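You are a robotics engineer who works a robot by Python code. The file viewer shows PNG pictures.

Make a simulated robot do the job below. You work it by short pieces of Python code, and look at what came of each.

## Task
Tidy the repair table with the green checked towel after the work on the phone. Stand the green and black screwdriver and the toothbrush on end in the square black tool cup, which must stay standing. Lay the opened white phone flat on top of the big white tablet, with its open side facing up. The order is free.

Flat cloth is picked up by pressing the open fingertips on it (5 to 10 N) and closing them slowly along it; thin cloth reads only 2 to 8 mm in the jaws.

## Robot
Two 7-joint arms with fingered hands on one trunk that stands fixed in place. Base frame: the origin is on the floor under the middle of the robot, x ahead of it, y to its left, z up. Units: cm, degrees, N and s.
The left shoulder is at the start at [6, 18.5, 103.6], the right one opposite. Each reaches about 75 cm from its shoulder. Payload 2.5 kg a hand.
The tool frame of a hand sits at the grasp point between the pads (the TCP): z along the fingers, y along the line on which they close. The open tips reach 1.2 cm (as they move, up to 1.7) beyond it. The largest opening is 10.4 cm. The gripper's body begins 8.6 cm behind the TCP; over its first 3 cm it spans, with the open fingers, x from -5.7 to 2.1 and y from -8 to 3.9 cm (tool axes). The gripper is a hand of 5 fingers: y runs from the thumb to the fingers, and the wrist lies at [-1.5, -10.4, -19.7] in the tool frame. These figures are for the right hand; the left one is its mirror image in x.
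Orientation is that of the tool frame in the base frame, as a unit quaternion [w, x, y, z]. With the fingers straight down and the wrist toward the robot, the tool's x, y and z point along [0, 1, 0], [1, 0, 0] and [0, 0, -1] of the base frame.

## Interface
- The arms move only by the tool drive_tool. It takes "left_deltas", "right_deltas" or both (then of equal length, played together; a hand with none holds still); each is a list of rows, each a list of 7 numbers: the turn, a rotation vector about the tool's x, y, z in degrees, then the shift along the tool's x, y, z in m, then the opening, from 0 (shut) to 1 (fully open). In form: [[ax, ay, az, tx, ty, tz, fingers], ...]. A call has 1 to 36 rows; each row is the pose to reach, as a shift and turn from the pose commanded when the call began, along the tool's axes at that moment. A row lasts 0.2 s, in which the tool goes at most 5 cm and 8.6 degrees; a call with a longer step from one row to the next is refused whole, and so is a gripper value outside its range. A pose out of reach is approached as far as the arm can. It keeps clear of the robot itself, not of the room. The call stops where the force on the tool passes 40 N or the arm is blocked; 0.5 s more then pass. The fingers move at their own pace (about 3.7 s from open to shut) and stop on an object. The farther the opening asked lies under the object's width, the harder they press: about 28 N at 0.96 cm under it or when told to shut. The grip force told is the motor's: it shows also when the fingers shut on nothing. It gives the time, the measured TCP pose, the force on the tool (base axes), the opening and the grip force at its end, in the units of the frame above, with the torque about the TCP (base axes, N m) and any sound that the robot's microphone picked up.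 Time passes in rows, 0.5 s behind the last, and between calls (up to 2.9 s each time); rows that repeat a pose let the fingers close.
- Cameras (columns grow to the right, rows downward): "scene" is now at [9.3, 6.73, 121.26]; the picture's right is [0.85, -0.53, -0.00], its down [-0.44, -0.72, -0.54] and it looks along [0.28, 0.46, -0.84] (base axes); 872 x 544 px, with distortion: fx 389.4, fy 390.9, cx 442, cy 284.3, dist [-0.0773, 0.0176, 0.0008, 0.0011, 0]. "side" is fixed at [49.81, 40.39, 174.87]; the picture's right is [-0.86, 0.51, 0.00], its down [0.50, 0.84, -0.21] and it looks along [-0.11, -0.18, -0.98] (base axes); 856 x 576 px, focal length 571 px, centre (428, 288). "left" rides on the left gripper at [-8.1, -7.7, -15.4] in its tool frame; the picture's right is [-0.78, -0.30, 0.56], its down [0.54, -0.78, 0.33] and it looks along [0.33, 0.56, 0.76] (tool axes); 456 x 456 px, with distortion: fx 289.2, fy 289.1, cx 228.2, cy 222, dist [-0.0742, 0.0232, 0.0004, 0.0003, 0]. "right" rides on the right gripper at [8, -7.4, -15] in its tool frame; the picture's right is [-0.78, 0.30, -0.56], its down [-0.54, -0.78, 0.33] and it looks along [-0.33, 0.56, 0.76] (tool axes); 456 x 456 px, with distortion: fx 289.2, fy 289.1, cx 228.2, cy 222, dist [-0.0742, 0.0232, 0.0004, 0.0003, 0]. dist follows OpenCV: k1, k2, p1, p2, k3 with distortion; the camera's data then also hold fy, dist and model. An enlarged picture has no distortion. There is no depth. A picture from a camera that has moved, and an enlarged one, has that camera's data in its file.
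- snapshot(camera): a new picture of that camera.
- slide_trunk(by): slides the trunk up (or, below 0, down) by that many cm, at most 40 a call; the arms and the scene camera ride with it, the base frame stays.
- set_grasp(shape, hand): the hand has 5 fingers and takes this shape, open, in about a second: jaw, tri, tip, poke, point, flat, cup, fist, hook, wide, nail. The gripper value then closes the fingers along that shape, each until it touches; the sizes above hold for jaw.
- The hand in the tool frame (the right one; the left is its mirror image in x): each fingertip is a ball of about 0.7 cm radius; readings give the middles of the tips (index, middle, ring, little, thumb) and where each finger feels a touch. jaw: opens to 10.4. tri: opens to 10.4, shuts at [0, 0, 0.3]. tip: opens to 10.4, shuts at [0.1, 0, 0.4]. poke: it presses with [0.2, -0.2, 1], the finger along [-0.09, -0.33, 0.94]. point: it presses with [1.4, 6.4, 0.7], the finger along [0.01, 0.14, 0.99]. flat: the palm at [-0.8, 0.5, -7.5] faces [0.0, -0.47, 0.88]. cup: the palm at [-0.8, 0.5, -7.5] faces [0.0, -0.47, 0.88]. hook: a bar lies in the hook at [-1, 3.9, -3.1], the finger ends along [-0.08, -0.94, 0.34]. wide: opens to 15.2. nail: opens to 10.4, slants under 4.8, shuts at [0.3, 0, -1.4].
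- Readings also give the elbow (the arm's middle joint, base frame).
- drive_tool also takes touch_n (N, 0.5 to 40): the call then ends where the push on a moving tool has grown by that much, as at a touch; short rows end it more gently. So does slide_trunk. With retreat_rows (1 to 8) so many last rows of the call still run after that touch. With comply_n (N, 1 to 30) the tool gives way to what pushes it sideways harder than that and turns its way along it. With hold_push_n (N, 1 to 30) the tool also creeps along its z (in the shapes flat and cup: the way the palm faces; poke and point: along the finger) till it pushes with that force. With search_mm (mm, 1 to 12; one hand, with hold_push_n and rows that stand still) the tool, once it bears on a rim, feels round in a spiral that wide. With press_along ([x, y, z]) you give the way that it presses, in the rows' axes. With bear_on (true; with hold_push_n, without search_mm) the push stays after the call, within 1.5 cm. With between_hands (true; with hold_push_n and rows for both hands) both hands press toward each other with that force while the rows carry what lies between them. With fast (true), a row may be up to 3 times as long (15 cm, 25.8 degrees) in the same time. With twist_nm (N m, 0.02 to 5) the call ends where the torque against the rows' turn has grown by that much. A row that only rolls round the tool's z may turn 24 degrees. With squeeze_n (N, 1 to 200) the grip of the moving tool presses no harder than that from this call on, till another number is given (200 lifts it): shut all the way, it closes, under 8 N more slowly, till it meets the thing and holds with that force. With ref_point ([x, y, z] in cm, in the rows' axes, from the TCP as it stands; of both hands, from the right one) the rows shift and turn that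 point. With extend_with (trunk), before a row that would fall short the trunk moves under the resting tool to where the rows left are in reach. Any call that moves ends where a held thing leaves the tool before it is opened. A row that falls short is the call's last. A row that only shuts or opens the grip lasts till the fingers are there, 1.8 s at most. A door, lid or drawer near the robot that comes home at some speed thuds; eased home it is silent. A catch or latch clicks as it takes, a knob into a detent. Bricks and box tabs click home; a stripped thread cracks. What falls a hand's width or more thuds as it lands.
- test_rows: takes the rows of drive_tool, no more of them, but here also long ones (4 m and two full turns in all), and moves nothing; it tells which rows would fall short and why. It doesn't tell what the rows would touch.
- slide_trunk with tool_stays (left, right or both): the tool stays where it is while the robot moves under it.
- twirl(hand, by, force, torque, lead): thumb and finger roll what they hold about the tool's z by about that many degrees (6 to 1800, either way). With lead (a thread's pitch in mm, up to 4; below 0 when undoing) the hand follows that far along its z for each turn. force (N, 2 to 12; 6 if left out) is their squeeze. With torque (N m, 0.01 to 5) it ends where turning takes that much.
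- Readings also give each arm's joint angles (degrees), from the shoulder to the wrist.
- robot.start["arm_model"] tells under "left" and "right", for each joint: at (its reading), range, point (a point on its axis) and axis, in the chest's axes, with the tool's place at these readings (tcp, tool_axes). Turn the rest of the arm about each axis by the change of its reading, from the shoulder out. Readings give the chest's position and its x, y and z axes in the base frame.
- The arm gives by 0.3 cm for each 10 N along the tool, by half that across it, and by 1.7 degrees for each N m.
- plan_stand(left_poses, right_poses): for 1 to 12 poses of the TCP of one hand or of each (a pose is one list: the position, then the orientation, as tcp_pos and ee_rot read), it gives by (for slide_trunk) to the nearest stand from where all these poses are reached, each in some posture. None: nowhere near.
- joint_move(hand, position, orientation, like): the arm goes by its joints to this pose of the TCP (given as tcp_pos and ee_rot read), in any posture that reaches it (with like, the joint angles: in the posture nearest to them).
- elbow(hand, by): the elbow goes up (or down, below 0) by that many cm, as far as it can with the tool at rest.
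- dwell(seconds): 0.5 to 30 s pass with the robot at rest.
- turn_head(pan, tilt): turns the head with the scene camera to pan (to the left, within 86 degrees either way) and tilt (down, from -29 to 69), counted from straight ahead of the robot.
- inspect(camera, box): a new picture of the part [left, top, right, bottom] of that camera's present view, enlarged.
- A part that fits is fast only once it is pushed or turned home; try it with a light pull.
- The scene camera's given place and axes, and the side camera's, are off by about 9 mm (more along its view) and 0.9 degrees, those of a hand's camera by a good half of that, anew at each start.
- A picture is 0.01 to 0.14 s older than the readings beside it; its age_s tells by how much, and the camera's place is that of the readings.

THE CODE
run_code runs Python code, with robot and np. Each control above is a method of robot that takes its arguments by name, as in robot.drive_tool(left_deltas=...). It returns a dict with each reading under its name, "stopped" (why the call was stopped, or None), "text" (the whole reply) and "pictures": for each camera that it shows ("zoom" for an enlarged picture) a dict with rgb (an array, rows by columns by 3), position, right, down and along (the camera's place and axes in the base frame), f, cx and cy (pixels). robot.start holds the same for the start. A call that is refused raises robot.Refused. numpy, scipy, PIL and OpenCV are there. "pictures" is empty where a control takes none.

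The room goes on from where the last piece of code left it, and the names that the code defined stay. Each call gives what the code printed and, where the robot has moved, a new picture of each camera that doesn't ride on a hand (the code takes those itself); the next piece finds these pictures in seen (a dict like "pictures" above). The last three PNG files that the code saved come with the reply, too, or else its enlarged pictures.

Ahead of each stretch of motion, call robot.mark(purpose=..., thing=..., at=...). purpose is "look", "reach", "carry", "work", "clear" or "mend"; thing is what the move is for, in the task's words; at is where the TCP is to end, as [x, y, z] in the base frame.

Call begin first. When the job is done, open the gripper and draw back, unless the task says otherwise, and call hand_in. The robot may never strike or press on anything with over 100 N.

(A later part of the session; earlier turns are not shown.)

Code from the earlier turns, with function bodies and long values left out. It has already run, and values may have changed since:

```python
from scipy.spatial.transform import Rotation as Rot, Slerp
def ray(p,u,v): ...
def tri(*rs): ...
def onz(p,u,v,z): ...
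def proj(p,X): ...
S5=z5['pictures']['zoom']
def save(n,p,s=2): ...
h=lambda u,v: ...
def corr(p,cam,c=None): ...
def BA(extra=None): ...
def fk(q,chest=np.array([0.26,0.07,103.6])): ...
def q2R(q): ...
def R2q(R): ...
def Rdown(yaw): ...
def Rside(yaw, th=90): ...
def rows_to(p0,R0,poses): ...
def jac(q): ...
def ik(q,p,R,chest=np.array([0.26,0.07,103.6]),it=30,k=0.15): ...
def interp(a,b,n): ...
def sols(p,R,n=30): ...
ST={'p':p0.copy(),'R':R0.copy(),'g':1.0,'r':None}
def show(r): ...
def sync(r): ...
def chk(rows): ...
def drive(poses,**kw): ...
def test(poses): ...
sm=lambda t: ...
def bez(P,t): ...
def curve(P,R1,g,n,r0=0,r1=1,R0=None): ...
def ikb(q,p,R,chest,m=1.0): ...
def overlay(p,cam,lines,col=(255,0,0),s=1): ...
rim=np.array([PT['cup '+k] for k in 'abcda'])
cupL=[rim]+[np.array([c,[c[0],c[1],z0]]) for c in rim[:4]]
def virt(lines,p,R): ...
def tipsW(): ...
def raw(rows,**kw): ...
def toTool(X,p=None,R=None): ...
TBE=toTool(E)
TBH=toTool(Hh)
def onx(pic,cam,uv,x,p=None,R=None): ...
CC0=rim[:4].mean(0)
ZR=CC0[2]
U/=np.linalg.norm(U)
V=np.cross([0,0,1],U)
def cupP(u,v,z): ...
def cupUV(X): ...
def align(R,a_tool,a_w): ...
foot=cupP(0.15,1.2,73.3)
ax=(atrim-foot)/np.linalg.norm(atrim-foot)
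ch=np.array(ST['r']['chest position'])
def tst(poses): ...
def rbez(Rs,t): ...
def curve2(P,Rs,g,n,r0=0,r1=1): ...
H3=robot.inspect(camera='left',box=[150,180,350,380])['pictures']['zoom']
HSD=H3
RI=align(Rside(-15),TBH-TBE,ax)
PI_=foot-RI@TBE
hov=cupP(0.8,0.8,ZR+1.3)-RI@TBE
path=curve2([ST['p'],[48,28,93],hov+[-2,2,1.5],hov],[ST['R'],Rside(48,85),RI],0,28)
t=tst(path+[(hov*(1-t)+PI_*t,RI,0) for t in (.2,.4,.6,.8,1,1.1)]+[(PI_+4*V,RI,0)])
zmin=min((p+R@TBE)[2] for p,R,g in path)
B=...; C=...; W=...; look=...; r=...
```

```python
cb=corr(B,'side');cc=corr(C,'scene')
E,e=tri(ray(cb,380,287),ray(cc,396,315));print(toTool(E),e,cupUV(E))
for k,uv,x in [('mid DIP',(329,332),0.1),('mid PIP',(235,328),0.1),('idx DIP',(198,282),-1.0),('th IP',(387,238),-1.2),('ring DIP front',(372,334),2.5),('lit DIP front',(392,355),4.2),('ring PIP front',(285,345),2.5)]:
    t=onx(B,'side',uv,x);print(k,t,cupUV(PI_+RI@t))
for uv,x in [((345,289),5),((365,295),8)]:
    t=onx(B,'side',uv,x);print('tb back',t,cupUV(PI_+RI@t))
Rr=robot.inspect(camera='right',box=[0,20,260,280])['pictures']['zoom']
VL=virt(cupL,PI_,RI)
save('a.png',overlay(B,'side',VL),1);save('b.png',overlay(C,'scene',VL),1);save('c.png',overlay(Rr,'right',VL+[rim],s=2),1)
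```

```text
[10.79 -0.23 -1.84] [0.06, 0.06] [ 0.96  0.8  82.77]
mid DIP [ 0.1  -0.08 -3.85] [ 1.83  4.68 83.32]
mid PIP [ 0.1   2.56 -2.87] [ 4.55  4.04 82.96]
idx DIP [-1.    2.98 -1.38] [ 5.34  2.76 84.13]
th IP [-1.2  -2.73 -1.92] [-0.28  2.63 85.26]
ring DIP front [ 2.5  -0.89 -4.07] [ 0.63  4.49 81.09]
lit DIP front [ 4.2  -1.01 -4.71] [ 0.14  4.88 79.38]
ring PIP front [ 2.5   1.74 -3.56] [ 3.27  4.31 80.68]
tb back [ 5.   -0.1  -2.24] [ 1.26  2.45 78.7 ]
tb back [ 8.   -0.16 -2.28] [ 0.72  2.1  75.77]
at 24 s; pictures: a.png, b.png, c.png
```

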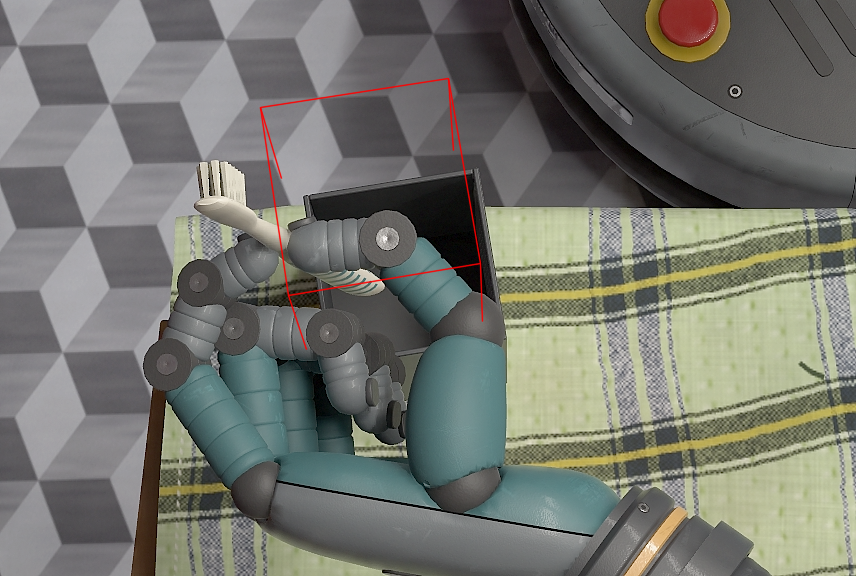

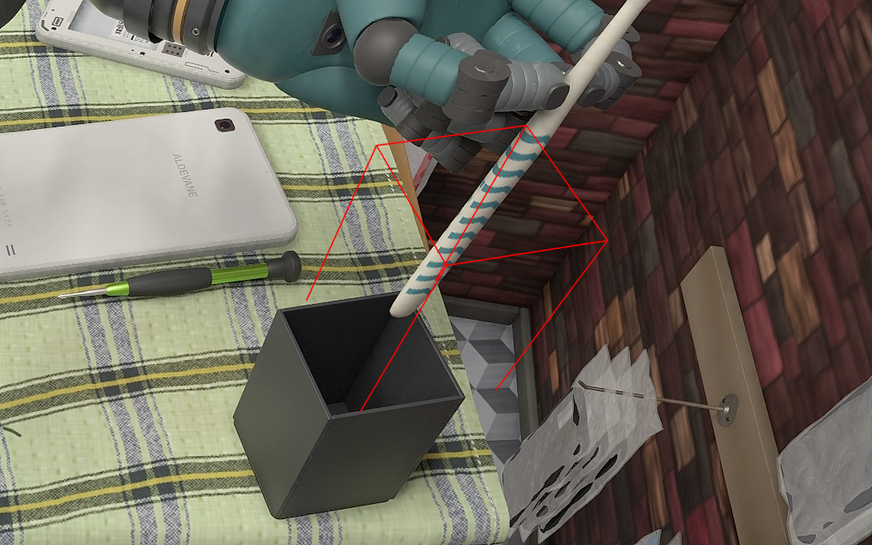

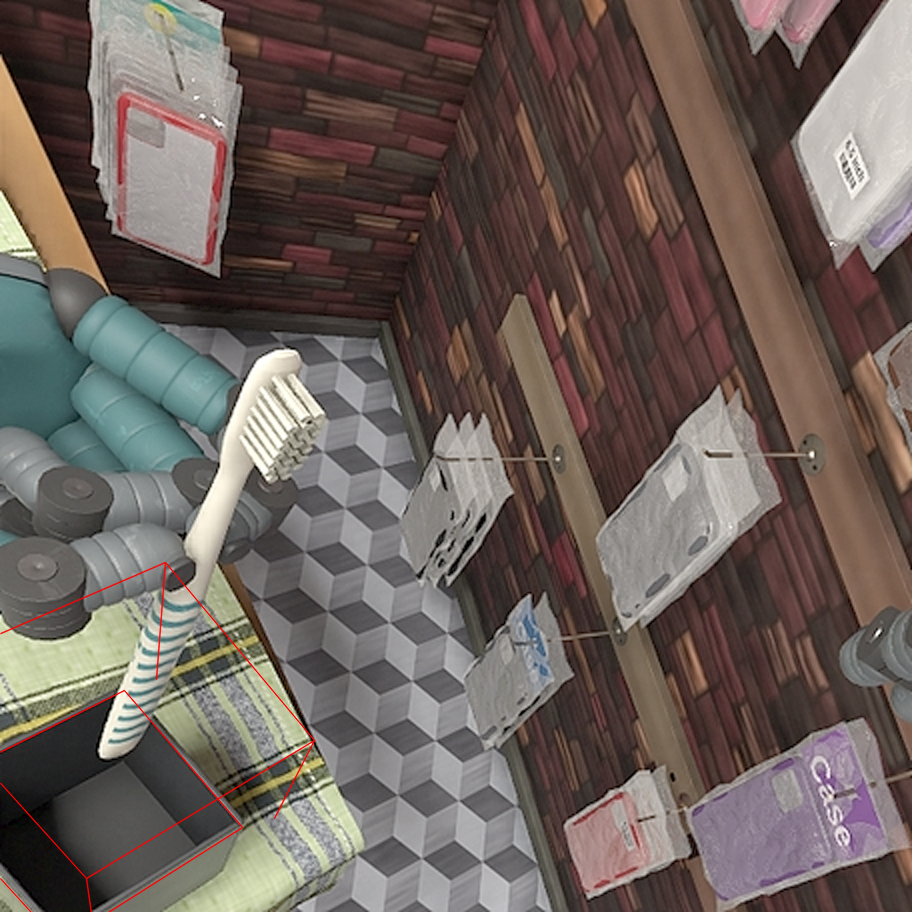

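```python
TBE=toTool(E)
foot=cupP(0.25,1.05,73.25)
PI_=foot-RI@TBE;print(PI_)
ps=ST['p'].copy()
path=[]
for f,s in [(0.1,.1),(0.3,.4),(0.5,.7),(0.7,.9),(0.87,1),(0.95,1),(0.98,1),(1.0,1),(1.02,1),(1.04,1)]:
    p=ps+(PI_-ps)*np.array([s,s,f]);path.append((p,RI,0))
r=drive(path,touch_n=2)
print(cupUV(W(TBE)))
A,B,C=look([],[110,160,350,400],[330,230,500,345],[500,130,740,310])
Rr=robot.inspect(camera='right',box=[0,110,190,300])['pictures']['zoom'];save('a.png',overlay(Rr,'right',[rim],s=2),1)
```

```text
[44.6  20.39 83.96]
miss [0.15 0.02 0.24] 0.46
stopped stopped in row 10 (left hand): the force on the tool changed by as much as was asked; the commanded pose now lies on the row's line, as far along as the tool got
time 28.8
left_tcp_pos [44.75, 20.41, 83.82]
left_ee_rot [-0.403, -0.488, -0.458, 0.624]
left_wrist_force [0.3, 0.3, 1.4]
left_ft_torque [0.01, 0.01, 0.01]
left_gripper_width 0.44
left_grip_force 10.1
left_fingertips [[-0.25, 1.1, -1.43], [0.9, -0.23, -5.97], [2.49, -0.45, -6.46], [3.68, -0.54, -6.93], [-0.31, -0.67, -1.58]]
left_joint angles [18.5, 46.3, -11.8, 70.7, 137.0, -73.6, 8.6]
left_elbow [13.86, 37.63, 85.24]
chest position [0.39, 0.21, 102.57]
 * left_touch [[-0.21, 0.64, -1.13], None, None, None, [-0.19, -0.09, -1.22]]
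 * left joints allow a turn about the tool's z of [60.0, -90.0]
 * stopped in row 10 (left hand) the force on the tool changed by as much as was asked; the commanded pose now lies on the row's line, as far along as the tool got
[ 0.34  1.17 73.12]
at 29 s; pictures: scene, side, b.png, c.png, a.png
```

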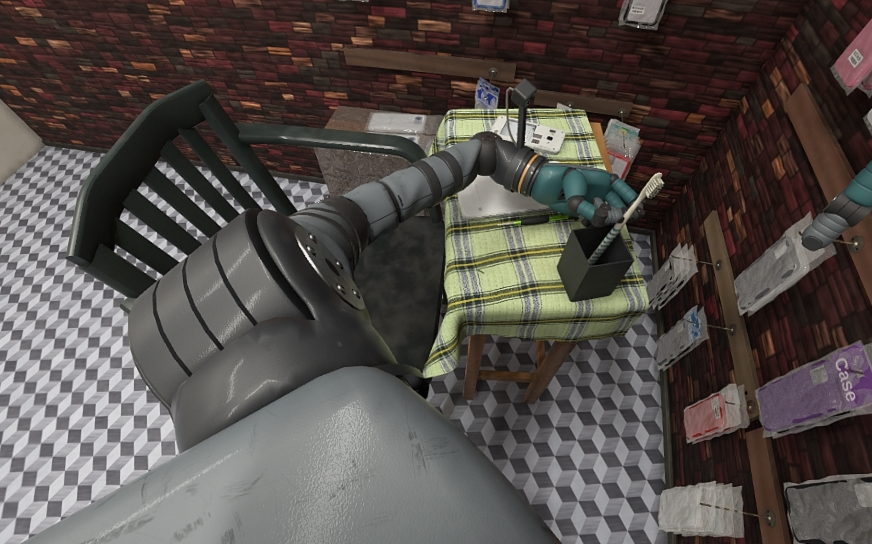

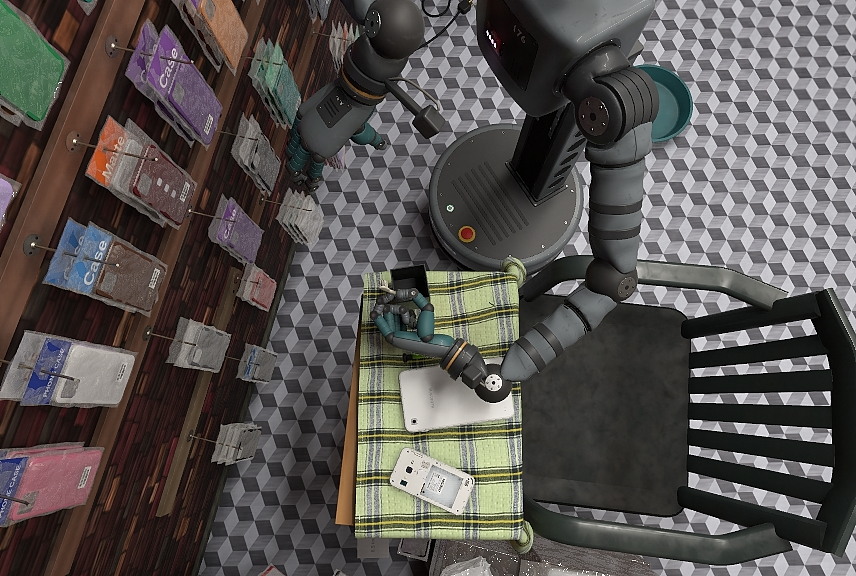

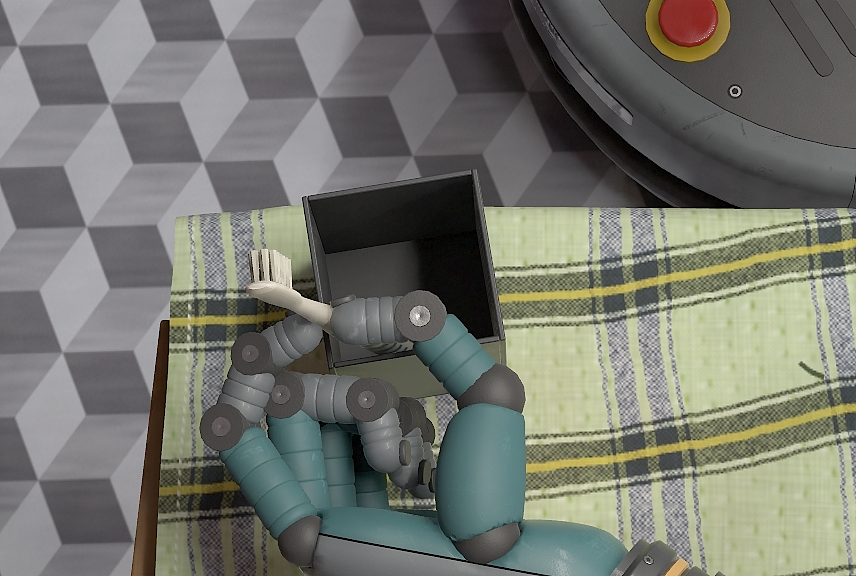

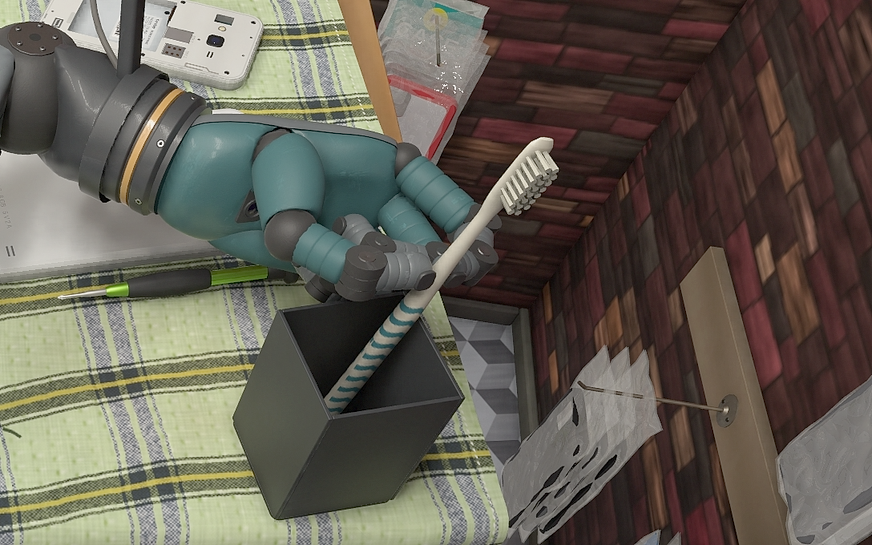

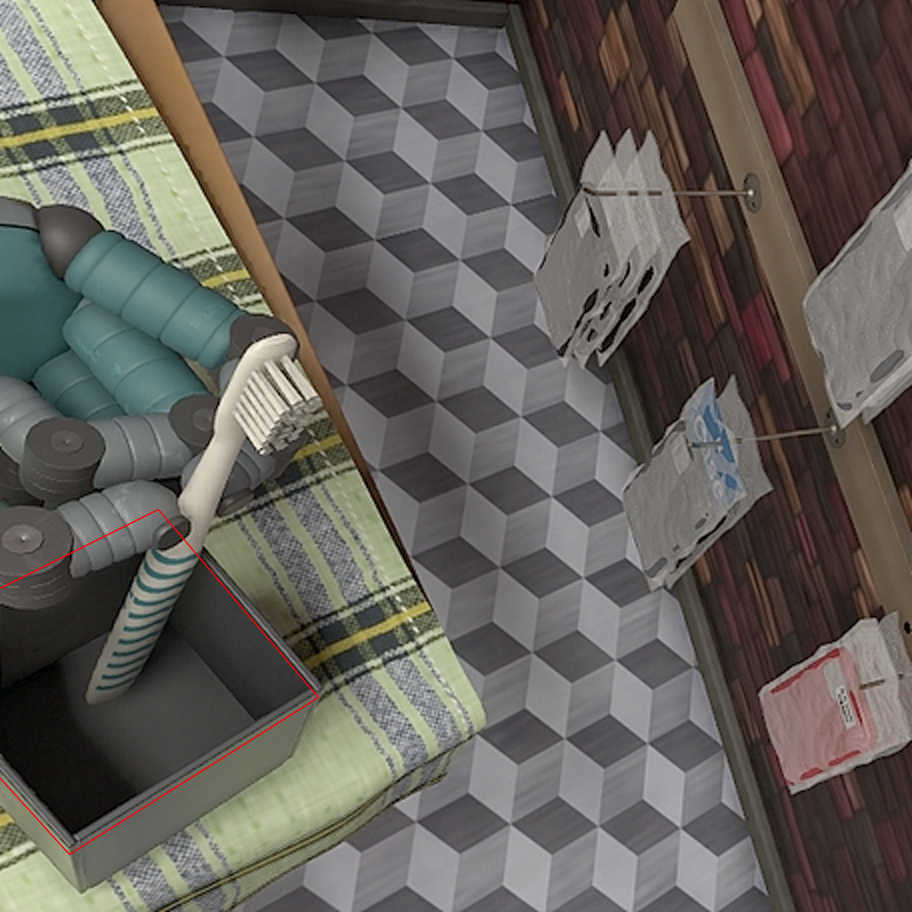

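```python
ps=ST['p'].copy();Rc=ST['R'].copy()
back=-Rc[:,2].copy();back[2]=0.15;back/=np.linalg.norm(back)
robot.mark(purpose='clear',thing='toothbrush',at=[float(x) for x in ps+3*back])
path=[(ps,Rc,0.18)]+[(ps+d*back+Rc[:,1]*min(d,1)*0.35,Rc,0.18) for d in (0.3,0.9,1.9,3.0)]
r=drive(path)
A,B,C=look([],[110,160,350,400],[330,230,500,345],[500,130,740,310])
Rr=robot.inspect(camera='right',box=[0,110,190,300])['pictures']['zoom'];save('a.png',overlay(Rr,'right',[rim],s=2),1)
```

```text
miss [-0.05  0.13 -0.05] 0.16
stopped None
time 31.1
left_tcp_pos [45.75, 23.33, 84.15]
left_ee_rot [-0.403, -0.487, -0.459, 0.624]
left_wrist_force [0.1, -0.9, -0.6]
left_ft_torque [-0.01, -0.01, 0.0]
left_gripper_width 1.89
left_grip_force 0.1
left_fingertips [[-0.29, 1.71, -1.33], [0.91, -0.37, -4.84], [2.55, -0.75, -5.51], [3.59, -0.8, -6.28], [-0.16, -1.7, -1.52]]
left_joint angles [23.7, 46.4, -12.2, 61.8, 136.8, -79.8, 7.5]
left_elbow [15.39, 37.71, 86.22]
chest position [0.41, 0.22, 102.57]
 * left joints allow a turn about the tool's z of [50.0, -80.0]
at 31 s; pictures: scene, side, b.png, c.png, a.png
```

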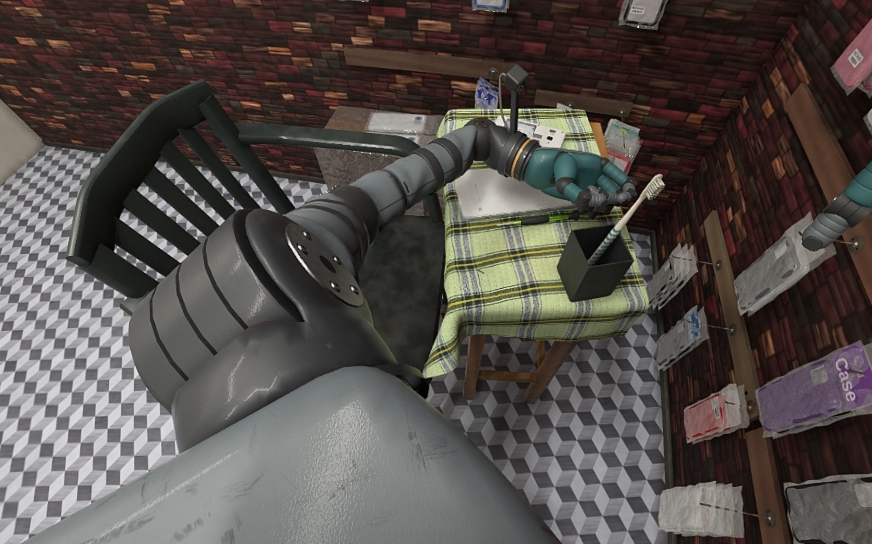

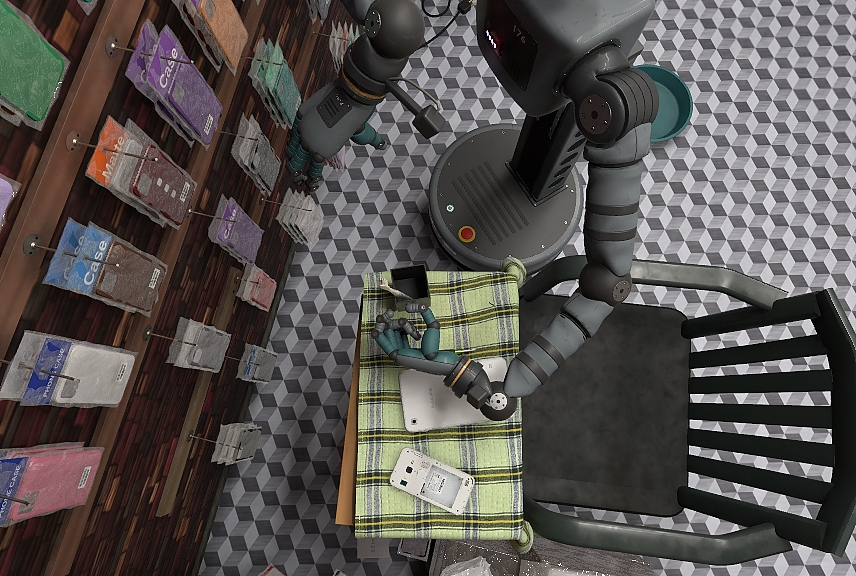

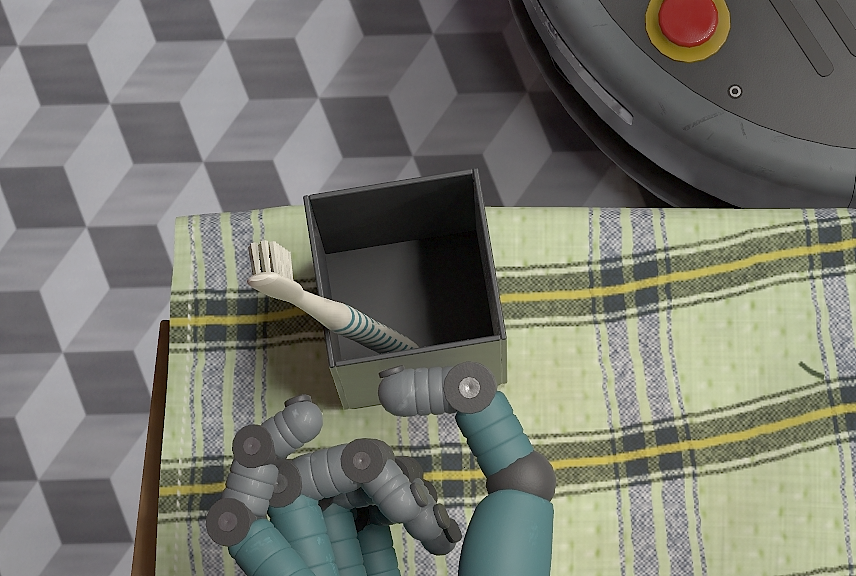

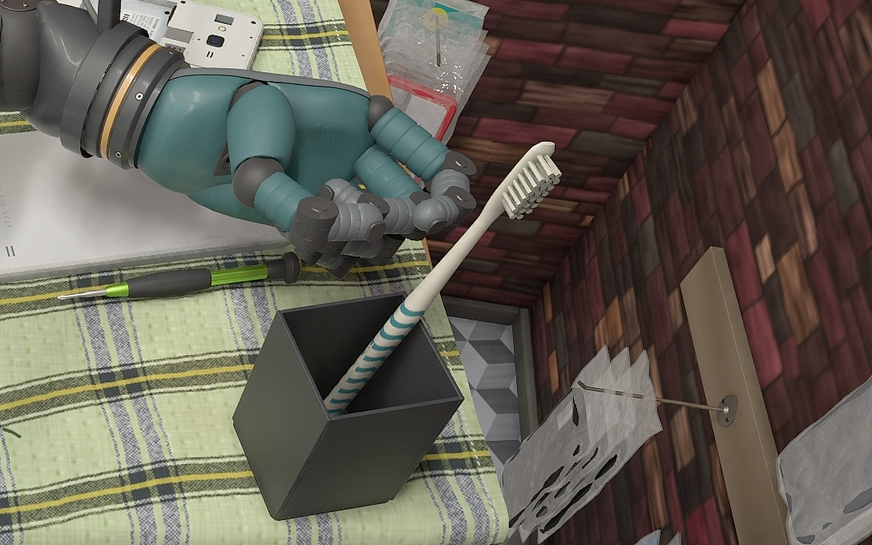

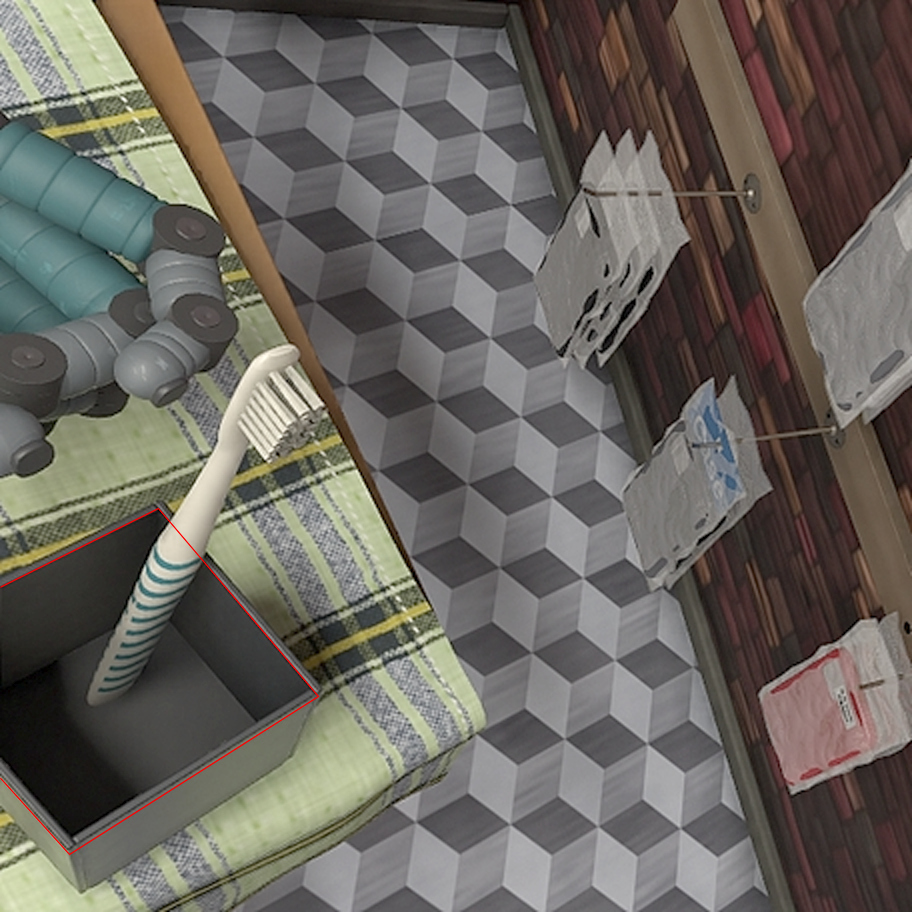

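```python
cb=corr(B,'side');cc=corr(C,'scene');cr=corr(Rr,'right')
TH,e=tri(ray(cb,252,281),ray(cc,550,143));print('tb top',TH,e)
TS,e=tri(ray(cb,346,319),ray(cc,408,308));print('tb stripes top',TS,e)
TF=onz(cr,*h(97,700),73.3);print('foot',TF,cupUV(TF))
B2=robot.inspect(camera='side',box=[370,300,540,420])['pictures']['zoom'];C2=robot.inspect(camera='scene',box=[440,50,680,230])['pictures']['zoom']
camT=np.array([-8.1,-7.7,-15.4]);L=[[W(camT)],[W([1.5,-10.4,-19.7])],np.array([W([-4.64,-9.3,-17.2]),W([-2.35,-9.6,-7.3])])]
save('a.png',overlay(B2,'side',L),1);save('b.png',overlay(C2,'scene',L),1)
hs=corr(HSD,'left');s5=corr(S5,'side')
for k,a,b in [('green top',(538,568),(215,121)),('green bot',(441,599),(303,112))]:
    print(k,tri(ray(hs,*h(*a)),ray(s5,*b)))
print(tri(ray(s5,215,121),ray(cc,267,270),ray(hs,*h(541,568))),tri(ray(s5,303,112),ray(cc,211,277),ray(hs,*h(443,599))),tri(ray(s5,535,85),ray(cc,58,297)))
```

```text
tb top [46.97 20.69 90.67] [0.08, 0.08]
tb stripes top [44.7  21.33 82.11] [0.0, 0.0]
foot [42.89 21.88 73.3 ] [ 0.31  1.42 73.3 ]
green top (array([47.91, 30.77, 74.04]), [0.02, 0.02])
green bot (array([45.1 , 32.08, 73.95]), [0.02, 0.02])
(array([47.93, 30.73, 73.86]), [0.04, 0.07, 0.06]) (array([45.11, 32.03, 73.8 ]), [0.04, 0.11, 0.08]) (array([37.56, 35.42, 73.4 ]), [0.02, 0.02])
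at 31 s; pictures: a.png, b.png
```

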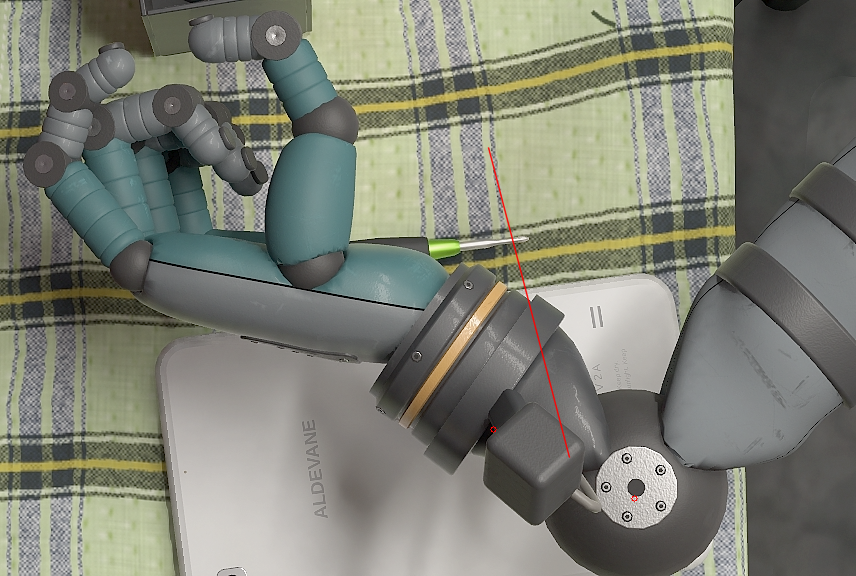

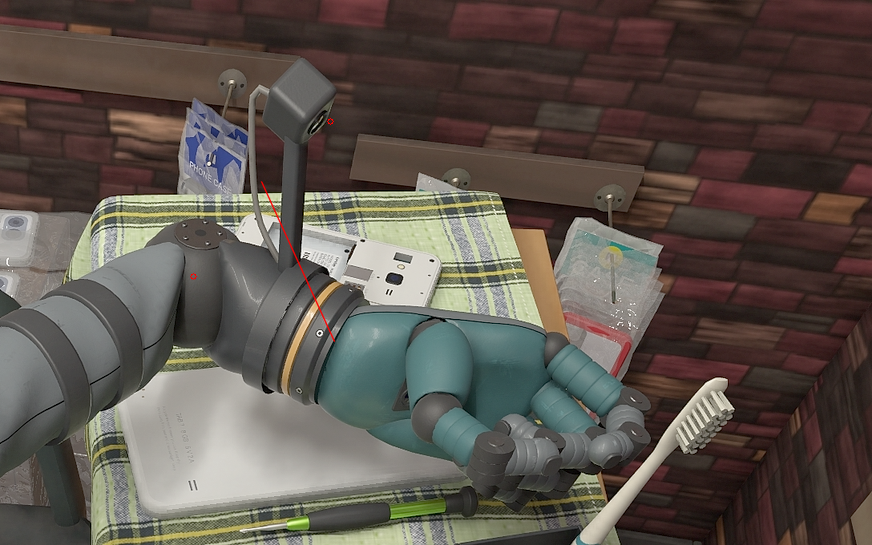

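```python
b2=corr(B2,'side');c2=corr(C2,'scene')
for k,a,b in [('br base',(503,403),(289,262)),('cam',(535,462),(299,100)),('cable',(598,508),(253,130))]:
    X,e=tri(ray(b2,*a),ray(c2,*b));print(k,toTool(X),e)
for k,uv,x in [('ring front',(420,325),1.5),('ring back',(505,395),1.5),('ring edge',(543,297),1.5),('th MCP',(328,122),-.3),('th CMC',(305,262),-.3),('th IP',(276,35),-1.1),('idx MCP',(135,262),-1),('idx PIP',(44,163),-1.3),('idx DIP',(67,92),-1),('thenar',(400,245),0.5)]:
    print(k,onx(B2,'side',uv,x))
def cap(a,b,r,n=6): return [(np.array(a,float)*(1-t)+np.array(b,float)*t,r) for t in np.linspace(0,1,n)]
HAND={'wrist':cap([1.5,-10.4,-19.7],[1.5,-4.9,-12.5],3.5),'bracket':cap([-1.4,-7.3,-15.5],[-8.5,-8.7,-16.7],.7,12),'cam':cap([-8.7,-8.7,-16.8],[-8.7,-8.7,-16.8],1.9,1),
'cable':cap([-1.4,-8,-16.5],[-8.5,-10.2,-18.6],.3,10),
'palm':cap([-.5,-4,-11.5],[-.5,2.3,-8],1.9)+cap([3.9,-4,-11.5],[3.9,1.5,-8.5],1.9)+cap([1.7,-4,-11.5],[1.7,2.3,-8],1.9),
'thumb':cap([-.3,-2.6,-9.5],[-.3,-4.8,-5.3],1.6)+cap([-.3,-4.8,-5.3],[-.2,-3.8,-2.2],1.05)+cap([-.2,-3.8,-2.2],[0,-1.7,0.2],.8),
'fingers':sum([cap([x,2.5,-8],[x,4.5,-3.6],1)+cap([x,4.5,-3.6],[x,1.7,0.4],.8) for x in (-.6,1.1)],[]),
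'curled':sum([cap([x,1.5,-8],[x,2.2,-3.9],.9)+cap([x,2.2,-3.9],[x,-.7,-4.2],.85) for x in (2.6,4.3)],[])}
def segd(X,a,b):
    t=np.clip((X-a)@(b-a)/((b-a)@(b-a)),0,1);return np.linalg.norm(X-a-t[:,None]*(b-a),axis=1)
def clear(p,R):
    o={}
    for k,L in HAND.items():
        X=np.array([p+R@c for c,r in L]);rr=np.array([r for c,r in L])
        d1=(np.minimum(segd(X,TS,TH),segd(X,TF,TS))-rr-.6).min()
        q=np.abs(np.stack([(X-CC0)@U,(X-CC0)@V],1))-2.93;q=np.c_[q,X[:,2]-ZR]
        d2=(np.linalg.norm(np.maximum(q,0),axis=1)-rr).min()
        o[k]=(d1,d2,(X[:,2]-rr-74).min())
    return [(lambda k:(k,round(float(o[k][i]),1)))(min(o,key=lambda k:o[k][i])) for i in range(3)]
GT=np.array([47.92,30.75,73.87]);GB=np.array([45.1,32.05,73.8]);SDT=np.array([37.56,35.42,73.4])
d=GT-SDT;ysd=90+np.degrees(np.arctan2(d[1],d[0]));print(ysd,np.linalg.norm(GT-SDT),np.linalg.norm(GB-SDT))
pin=GB+(GT-GB)*0.55
for phi in (0,4,6,8,10):
    R=Rdown(ysd)@Rot.from_rotvec([np.radians(phi),0,0]).as_matrix()
    p=pin-R@[0.1,0,0.35];print(phi,p,p+R@[1.5,-10.4,-19.7],clear(p,R),clear(p+[0,0,3],R)[0],clear(p+[0,0,7],R)[0])
```

```text
br base [ -1.51  -7.61 -15.34] [0.12, 0.12]
cam [ -8.44  -8.69 -16.67] [0.07, 0.07]
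cable [ -6.35  -9.72 -18.64] [0.13, 0.13]
ring front [  1.5   -5.3  -12.26]
ring back [  1.5   -7.34 -15.29]
ring edge [  1.5   -9.53 -12.56]
th MCP [-0.3  -4.6  -4.91]
th CMC [-0.3  -2.48 -9.1 ]
th IP [-1.1  -3.91 -1.69]
idx MCP [-1.    2.87 -7.44]
idx PIP [-1.3   4.8  -3.41]
idx DIP [-1.    3.42 -1.37]
thenar [ 0.5  -5.58 -9.5 ]
65.73547209783564 11.373627389711691 8.268524656793376
0 [46.74 31.29 74.19] [41.1  22.43 93.89] [('cable', 0.2), ('thumb', 2.3), ('fingers', -1.0)] ('bracket', 1.7) ('thumb', 3.6)
4 [46.75 31.32 74.19] [41.69 23.73 94.57] [('bracket', 1.5), ('thumb', 2.7), ('fingers', -1.1)] ('bracket', 2.9) ('thumb', 4.0)
6 [46.76 31.33 74.19] [41.99 24.39 94.87] [('bracket', 2.1), ('thumb', 2.9), ('fingers', -1.2)] ('bracket', 3.4) ('thumb', 4.2)
8 [46.76 31.34 74.19] [42.29 25.07 95.14] [('bracket', 2.7), ('thumb', 3.1), ('fingers', -1.2)] ('bracket', 4.0) ('thumb', 4.4)
10 [46.77 31.35 74.18] [42.6  25.75 95.39] [('bracket', 3.3), ('thumb', 3.3), ('fingers', -1.3)] ('thumb', 4.3) ('thumb', 4.6)
at 31 s; pictures: none, as the robot has not moved
```

```python
RS=Rdown(ysd)@Rot.from_rotvec([np.radians(6),0,0]).as_matrix();PS=pin-RS@[0.1,0,0.35]
Rm=Slerp([0,1],Rot.from_matrix([ST['R'],RS]))(0.3).as_matrix();pm=np.array([46.8,29.5,84.0])
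p1=curve([ST['p'],ST['p']+[1,3,0],pm],Rm,0.18,7)
hv=PS+[0,0,3.5]
p2=curve([pm,[47,31.8,82],hv],RS,lambda t:max(0.17,1-0.92*t),17,R0=Rm,r1=0.95)
print(chk(rows_to(ST['p'],ST['R'],p1+p2)))
t=tst(p1+p2+[(PS,RS,.17),(PS-[0,0,1],RS,.17)]);print(t)
cl=[clear(p,R) for p,R,g in p1+p2]
for c in cl[::2]: print(c)
if t.startswith('every') and min(min(c[0][1],c[1][1],c[2][1]) for c in cl[2:])>1.2:
    robot.mark(purpose='reach',thing='green and black screwdriver',at=[float(x) for x in PS])
    r=drive(p1)
    r=robot.set_grasp(shape='tri',hand='left');print(r['left_fingertips'])
    t=tst(p2+[(PS,RS,.17),(PS-[0,0,1],RS,.17)]);print(t)
    if t.startswith('every'):
        r=drive(p2)
        A,B,C=look([np.array([SDT,GT])]+tipsW(),[150,200,330,380],[350,270,520,385],[470,130,710,310])
```

```text
(24, np.float64(7.08), np.float64(1.33))
every row is in reach
[('fingers', 1.3), ('fingers', 1.1), ('palm', 3.5)]
[('thumb', 3.2), ('fingers', 2.8), ('palm', 4.6)]
[('thumb', 5.4), ('thumb', 5.1), ('curled', 5.4)]
[('thumb', 6.5), ('thumb', 6.1), ('curled', 5.9)]
[('thumb', 6.6), ('thumb', 6.1), ('curled', 5.9)]
[('thumb', 6.8), ('thumb', 6.2), ('curled', 6.2)]
[('thumb', 7.1), ('thumb', 6.2), ('fingers', 6.2)]
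[('thumb', 7.2), ('thumb', 6.2), ('fingers', 5.4)]
[('thumb', 6.5), ('thumb', 5.5), ('fingers', 4.5)]
[('thumb', 5.5), ('thumb', 4.7), ('fingers', 3.6)]
[('thumb', 4.4), ('thumb', 4.0), ('fingers', 2.9)]
[('bracket', 3.9), ('thumb', 3.4), ('fingers', 2.4)]
miss [-0.03 -0.21  0.17] 0.41
stopped None
time 33.5
left_tcp_pos [46.77, 29.29, 84.17]
left_ee_rot [0.305, 0.444, 0.685, -0.491]
left_wrist_force [0.2, -0.5, -0.2]
left_ft_torque [0.0, 0.04, 0.01]
left_gripper_width 1.89
left_grip_force 0.1
left_fingertips [[-0.29, 1.71, -1.33], [0.91, -0.37, -4.84], [2.55, -0.75, -5.51], [3.59, -0.8, -6.28], [-0.16, -1.7, -1.52]]
left_joint angles [19.2, 68.2, -14.1, 80.3, 122.1, -62.5, 29.4]
left_elbow [11.17, 43.47, 93.32]
chest position [0.39, 0.25, 102.57]
 * left joints allow a turn about the tool's z of [70.0, -90.0]
[[-0.85, 5.59, 0.47], [0.83, 5.2, 0.43], [2.55, -0.75, -5.51], [3.59, -0.8, -6.28], [-0.29, -5.72, 0.28]]
every row is in reach
miss [-0.31 -0.15 -0.06] 0.42
stopped None
time 38.4
left_tcp_pos [46.45, 31.18, 77.63]
left_ee_rot [-0.013, 0.207, 0.977, -0.052]
left_wrist_force [-0.1, -0.2, 0.0]
left_ft_torque [0.03, 0.0, -0.01]
left_gripper_width 1.7
left_grip_force 0.1
left_fingertips [[-0.87, 1.66, 0.49], [0.87, 1.49, 0.46], [2.54, -0.72, -5.6], [3.69, -0.84, -6.2], [0.04, -1.75, 0.33]]
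left_joint angles [54.0, 51.6, -49.9, 101.9, 38.7, -110.4, 96.5]
left_elbow [21.28, 38.67, 92.76]
chest position [0.43, 0.19, 102.57]
 * left joints allow a turn about the tool's z of [170.0, -90.0]
at 38 s; pictures: scene, side, a.png, b.png, c.png
```

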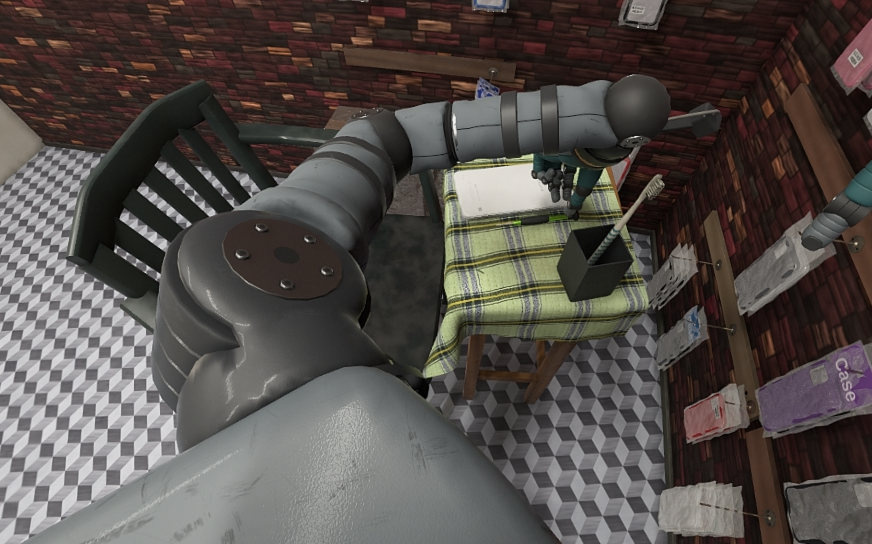

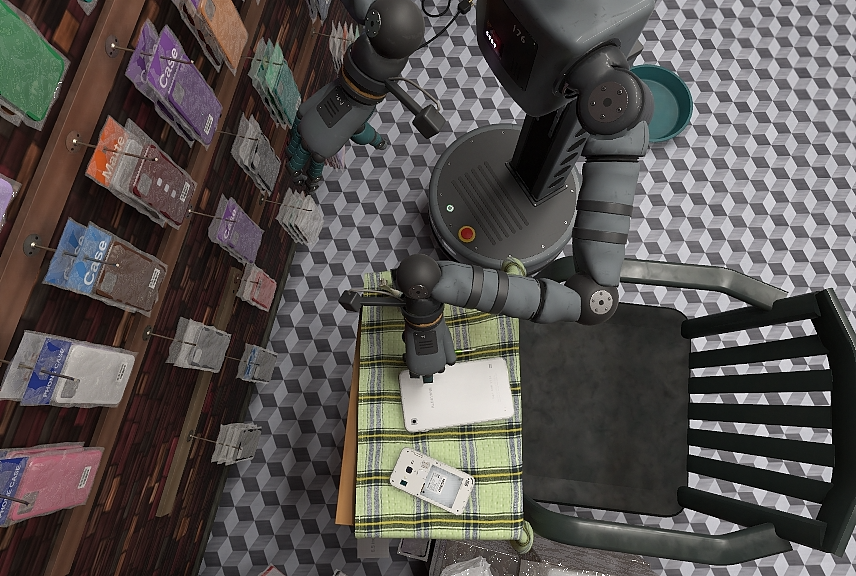

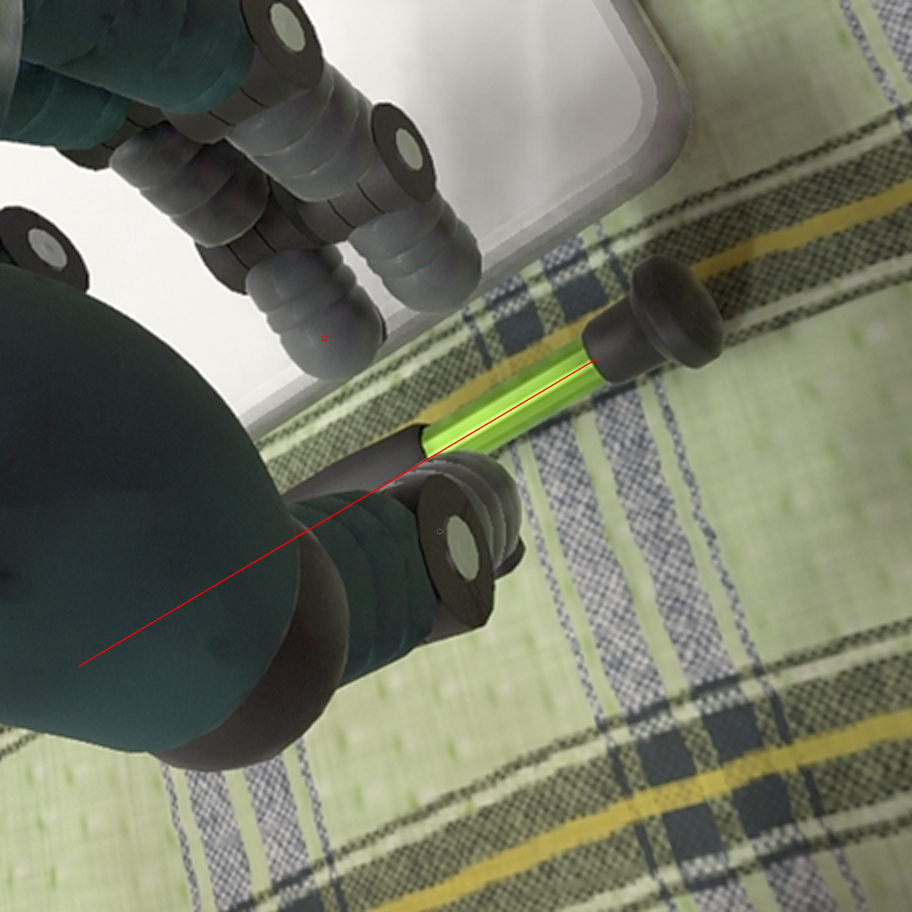

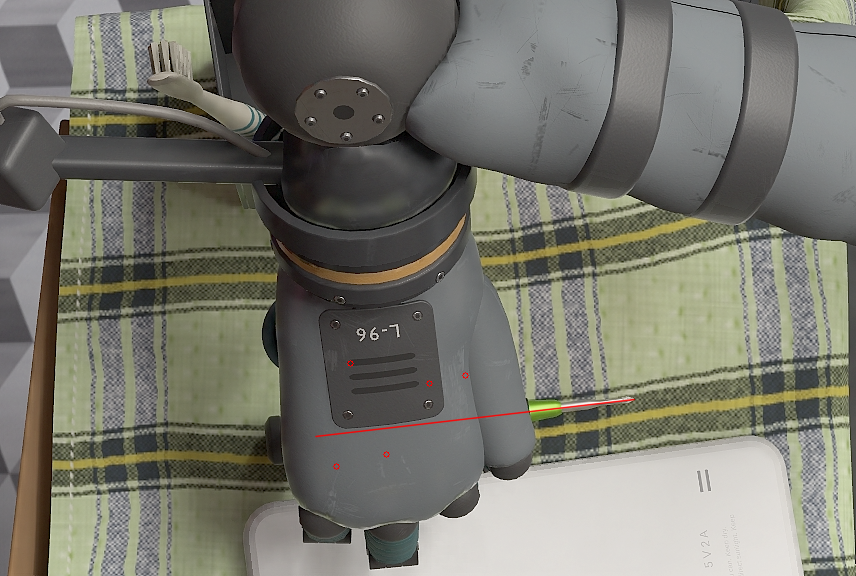

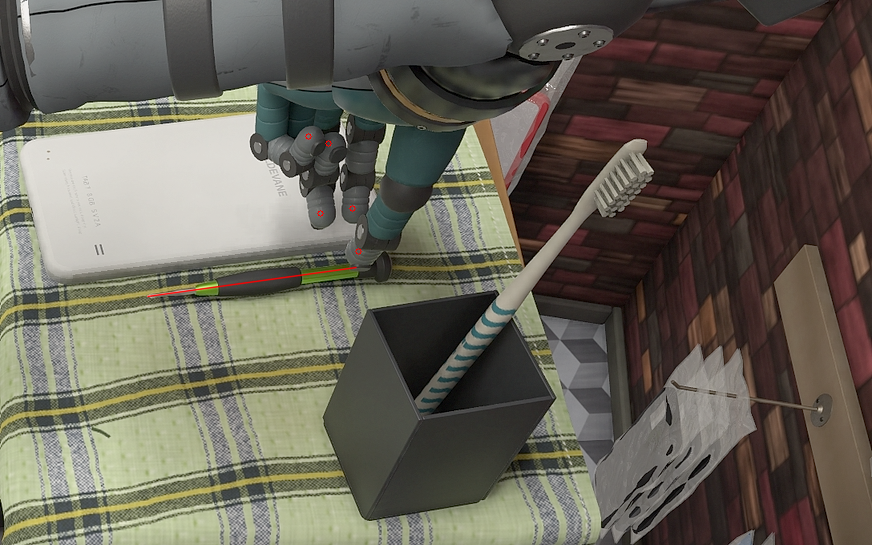

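```python
print('idx DIP',onx(A,'left',h(409,150),-1.6),'PIP',onx(A,'left',h(287,27),-1.75),'th IP',onx(A,'left',h(461,547),-1.0))
print('idx tip',onx(A,'left',h(430,262),-.87),'mid tip',onx(A,'left',h(331,330),.87),'th tip',onx(A,'left',h(440,527),.04))
ex=(SDT-GT);ex[2]=0;ex/=np.linalg.norm(ex);ey=np.cross([0,0,-1],ex)
sdc=lambda X:np.array([(X-GT)@ex,(X-GT)@ey,X[2]])
ca=corr(A,'left')
for uv in [(597,358),(520,402),(450,443)]: print('axis',sdc(onz(ca,*h(*uv),73.85)))
for uv in [(584,336),(606,383)]: print('side',sdc(onz(ca,*h(*uv),73.85)))
for uv in [(560,243),(400,345),(280,424)]: print('tab low edge',sdc(onz(ca,*h(*uv),73.1)))
for uv in [(560,200),(260,406)]: print('tab top edge',sdc(onz(ca,*h(*uv),73.93)))
for uv in [(200,184),(260,176),(320,168)]: print('tab edge side cam',sdc(onz(s5,*uv,73.5)))
for t in tipsW(): print(sdc(t[0]))
```

```text
idx DIP [-1.6   2.91 -0.1 ] PIP [-1.75  3.78 -2.59] th IP [-1.   -2.6  -1.25]
idx tip [-0.87  1.82  0.85] mid tip [0.87 1.68 0.72] th tip [ 0.04 -1.69  0.38]
axis [ 0.01 -0.   73.85]
axis [ 1.41  0.   73.85]
axis [ 2.75 -0.   73.85]
side [ 0.04  0.38 73.85]
side [ 0.04 -0.39 73.85]
tab low edge [ 0.01  2.13 73.1 ]
tab low edge [ 3.3   2.08 73.1 ]
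tab low edge [ 6.   2.  73.1]
tab top edge [-0.56  2.39 73.93]
tab top edge [ 5.73  2.14 73.93]
tab edge side cam [-0.75  2.07 73.5 ]
tab edge side cam [ 1.37  2.04 73.5 ]
tab edge side cam [ 3.49  2.01 73.5 ]
[ 0.66  1.39 76.96]
[ 2.4   1.22 77.02]
[ 4.03 -0.34 83.28]
[ 5.18 -0.41 83.9 ]
[ 1.55 -1.99 77.49]
at 38 s; pictures: none, as the robot has not moved
```

```python
C2=robot.inspect(camera='scene',box=[520,155,610,225])['pictures']['zoom']
o,d=ray(ca,*h(409,150));ot=toTool(o);dt=ST['R'].T@d
Ls=[]
for x in (-1.3,-1.6,-1.8,-2.0,-2.2):
    t=ot+dt*(x-ot[0])/dt[0];Ls.append(np.array([W(t),W(t+[1.45,0,0])]));print(t,proj(corr(C2,'scene'),Ls[-1]).ravel())
save('a.png',overlay(C2,'scene',Ls+tipsW()),1)
save('b.png',overlay(C2,'scene',[]),1)
print(toTool(tri(ray(ca,*h(287,27)),ray(corr(B,'side'),302,520))[0]))
```

```text
[-1.3   3.38  0.58] [427.74 266.19 359.04 273.39]
[-1.6   2.91 -0.1 ] [457.59 251.88 388.01 259.14]
[-1.8   2.6  -0.55] [477.93 242.12 407.76 249.43]
[-2.    2.29 -1.  ] [498.65 232.18 427.87 239.54]
[-2.2   1.98 -1.45] [519.74 222.06 448.36 229.47]
[-2.11  3.17 -3.27]
at 38 s; pictures: a.png, b.png
```

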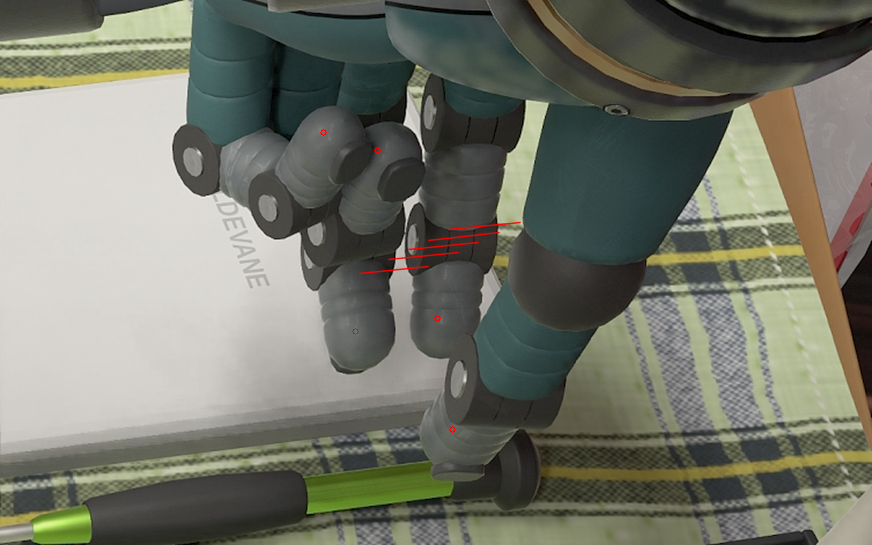

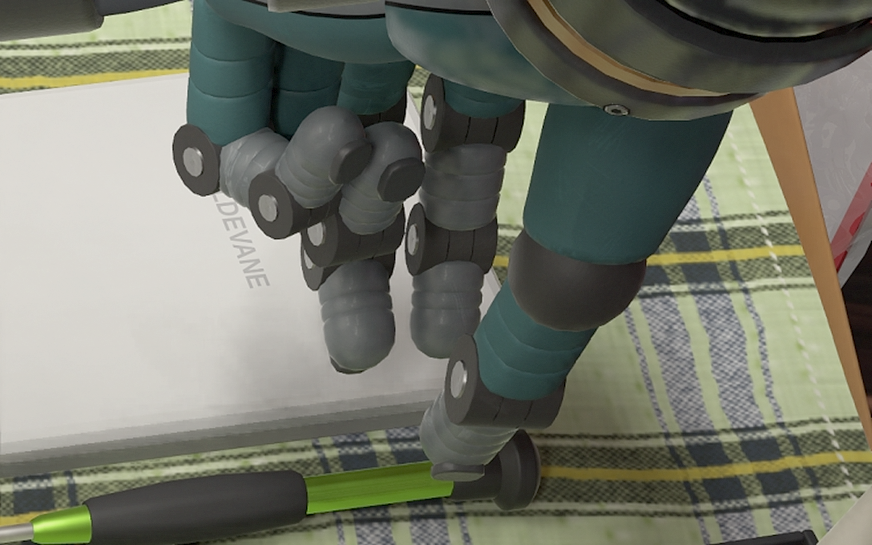

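```python
RS=Rdown(ysd)@Rot.from_rotvec([np.radians(4),0,0]).as_matrix()
it=np.array(ST['r']['left_fingertips'][0])
Xi=GT+0.5*ex+1.29*ey;Xi[2]=73.78
PS=Xi-RS@it;print(PS,clear(PS,RS))
ps=ST['p'].copy();sl=Slerp([0,1],Rot.from_matrix([ST['R'],RS]))
path=[(ps+(PS-ps)*np.array([s,s,f]),sl(s).as_matrix(),.17) for f,s in [(.15,.35),(.4,.8),(.62,1),(.8,1),(.92,1),(1,1)]]
r=drive(path,touch_n=2.5)
for t in tipsW(): print(sdc(t[0]))
A,B,C=look(tipsW(),[170,210,310,350],[350,270,520,385],[510,165,690,295])
```

```text
[46.53 31.01 74.38] [('bracket', 1.1), ('thumb', 2.3), ('fingers', -0.9)]
miss [0.12 0.17 0.51] 0.23
stopped stopped in row 6 (left hand): the force on the tool changed by as much as was asked; the commanded pose now lies on the row's line, as far along as the tool got
time 40.5
left_tcp_pos [46.65, 31.18, 74.89]
left_ee_rot [-0.009, 0.21, 0.977, -0.033]
left_wrist_force [-0.5, -0.8, 1.4]
left_ft_torque [0.0, -0.01, 0.0]
left_gripper_width 1.62
left_grip_force 0.0
left_fingertips [[-0.87, 1.66, 0.49], [0.78, 1.53, 0.37], [2.54, -0.72, -5.6], [3.69, -0.84, -6.2], [0.04, -1.75, 0.33]]
left_joint angles [50.7, 50.7, -52.0, 101.5, 34.2, -107.0, 98.5]
left_elbow [21.0, 38.35, 91.81]
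chest position [0.4, 0.17, 102.57]
 * left_touch [None, [0.79, 2.49, 0.62], None, None, None]
 * left joints allow a turn about the tool's z of [180.0, -100.0]
 * stopped in row 6 (left hand) the force on the tool changed by as much as was asked; the commanded pose now lies on the row's line, as far along as the tool got
[ 0.47  1.49 74.28]
[ 2.12  1.37 74.42]
[ 3.85 -0.47 80.54]
[ 5.   -0.54 81.15]
[ 1.38 -1.9  74.68]
at 40 s; pictures: scene, side, a.png, b.png, c.png
```

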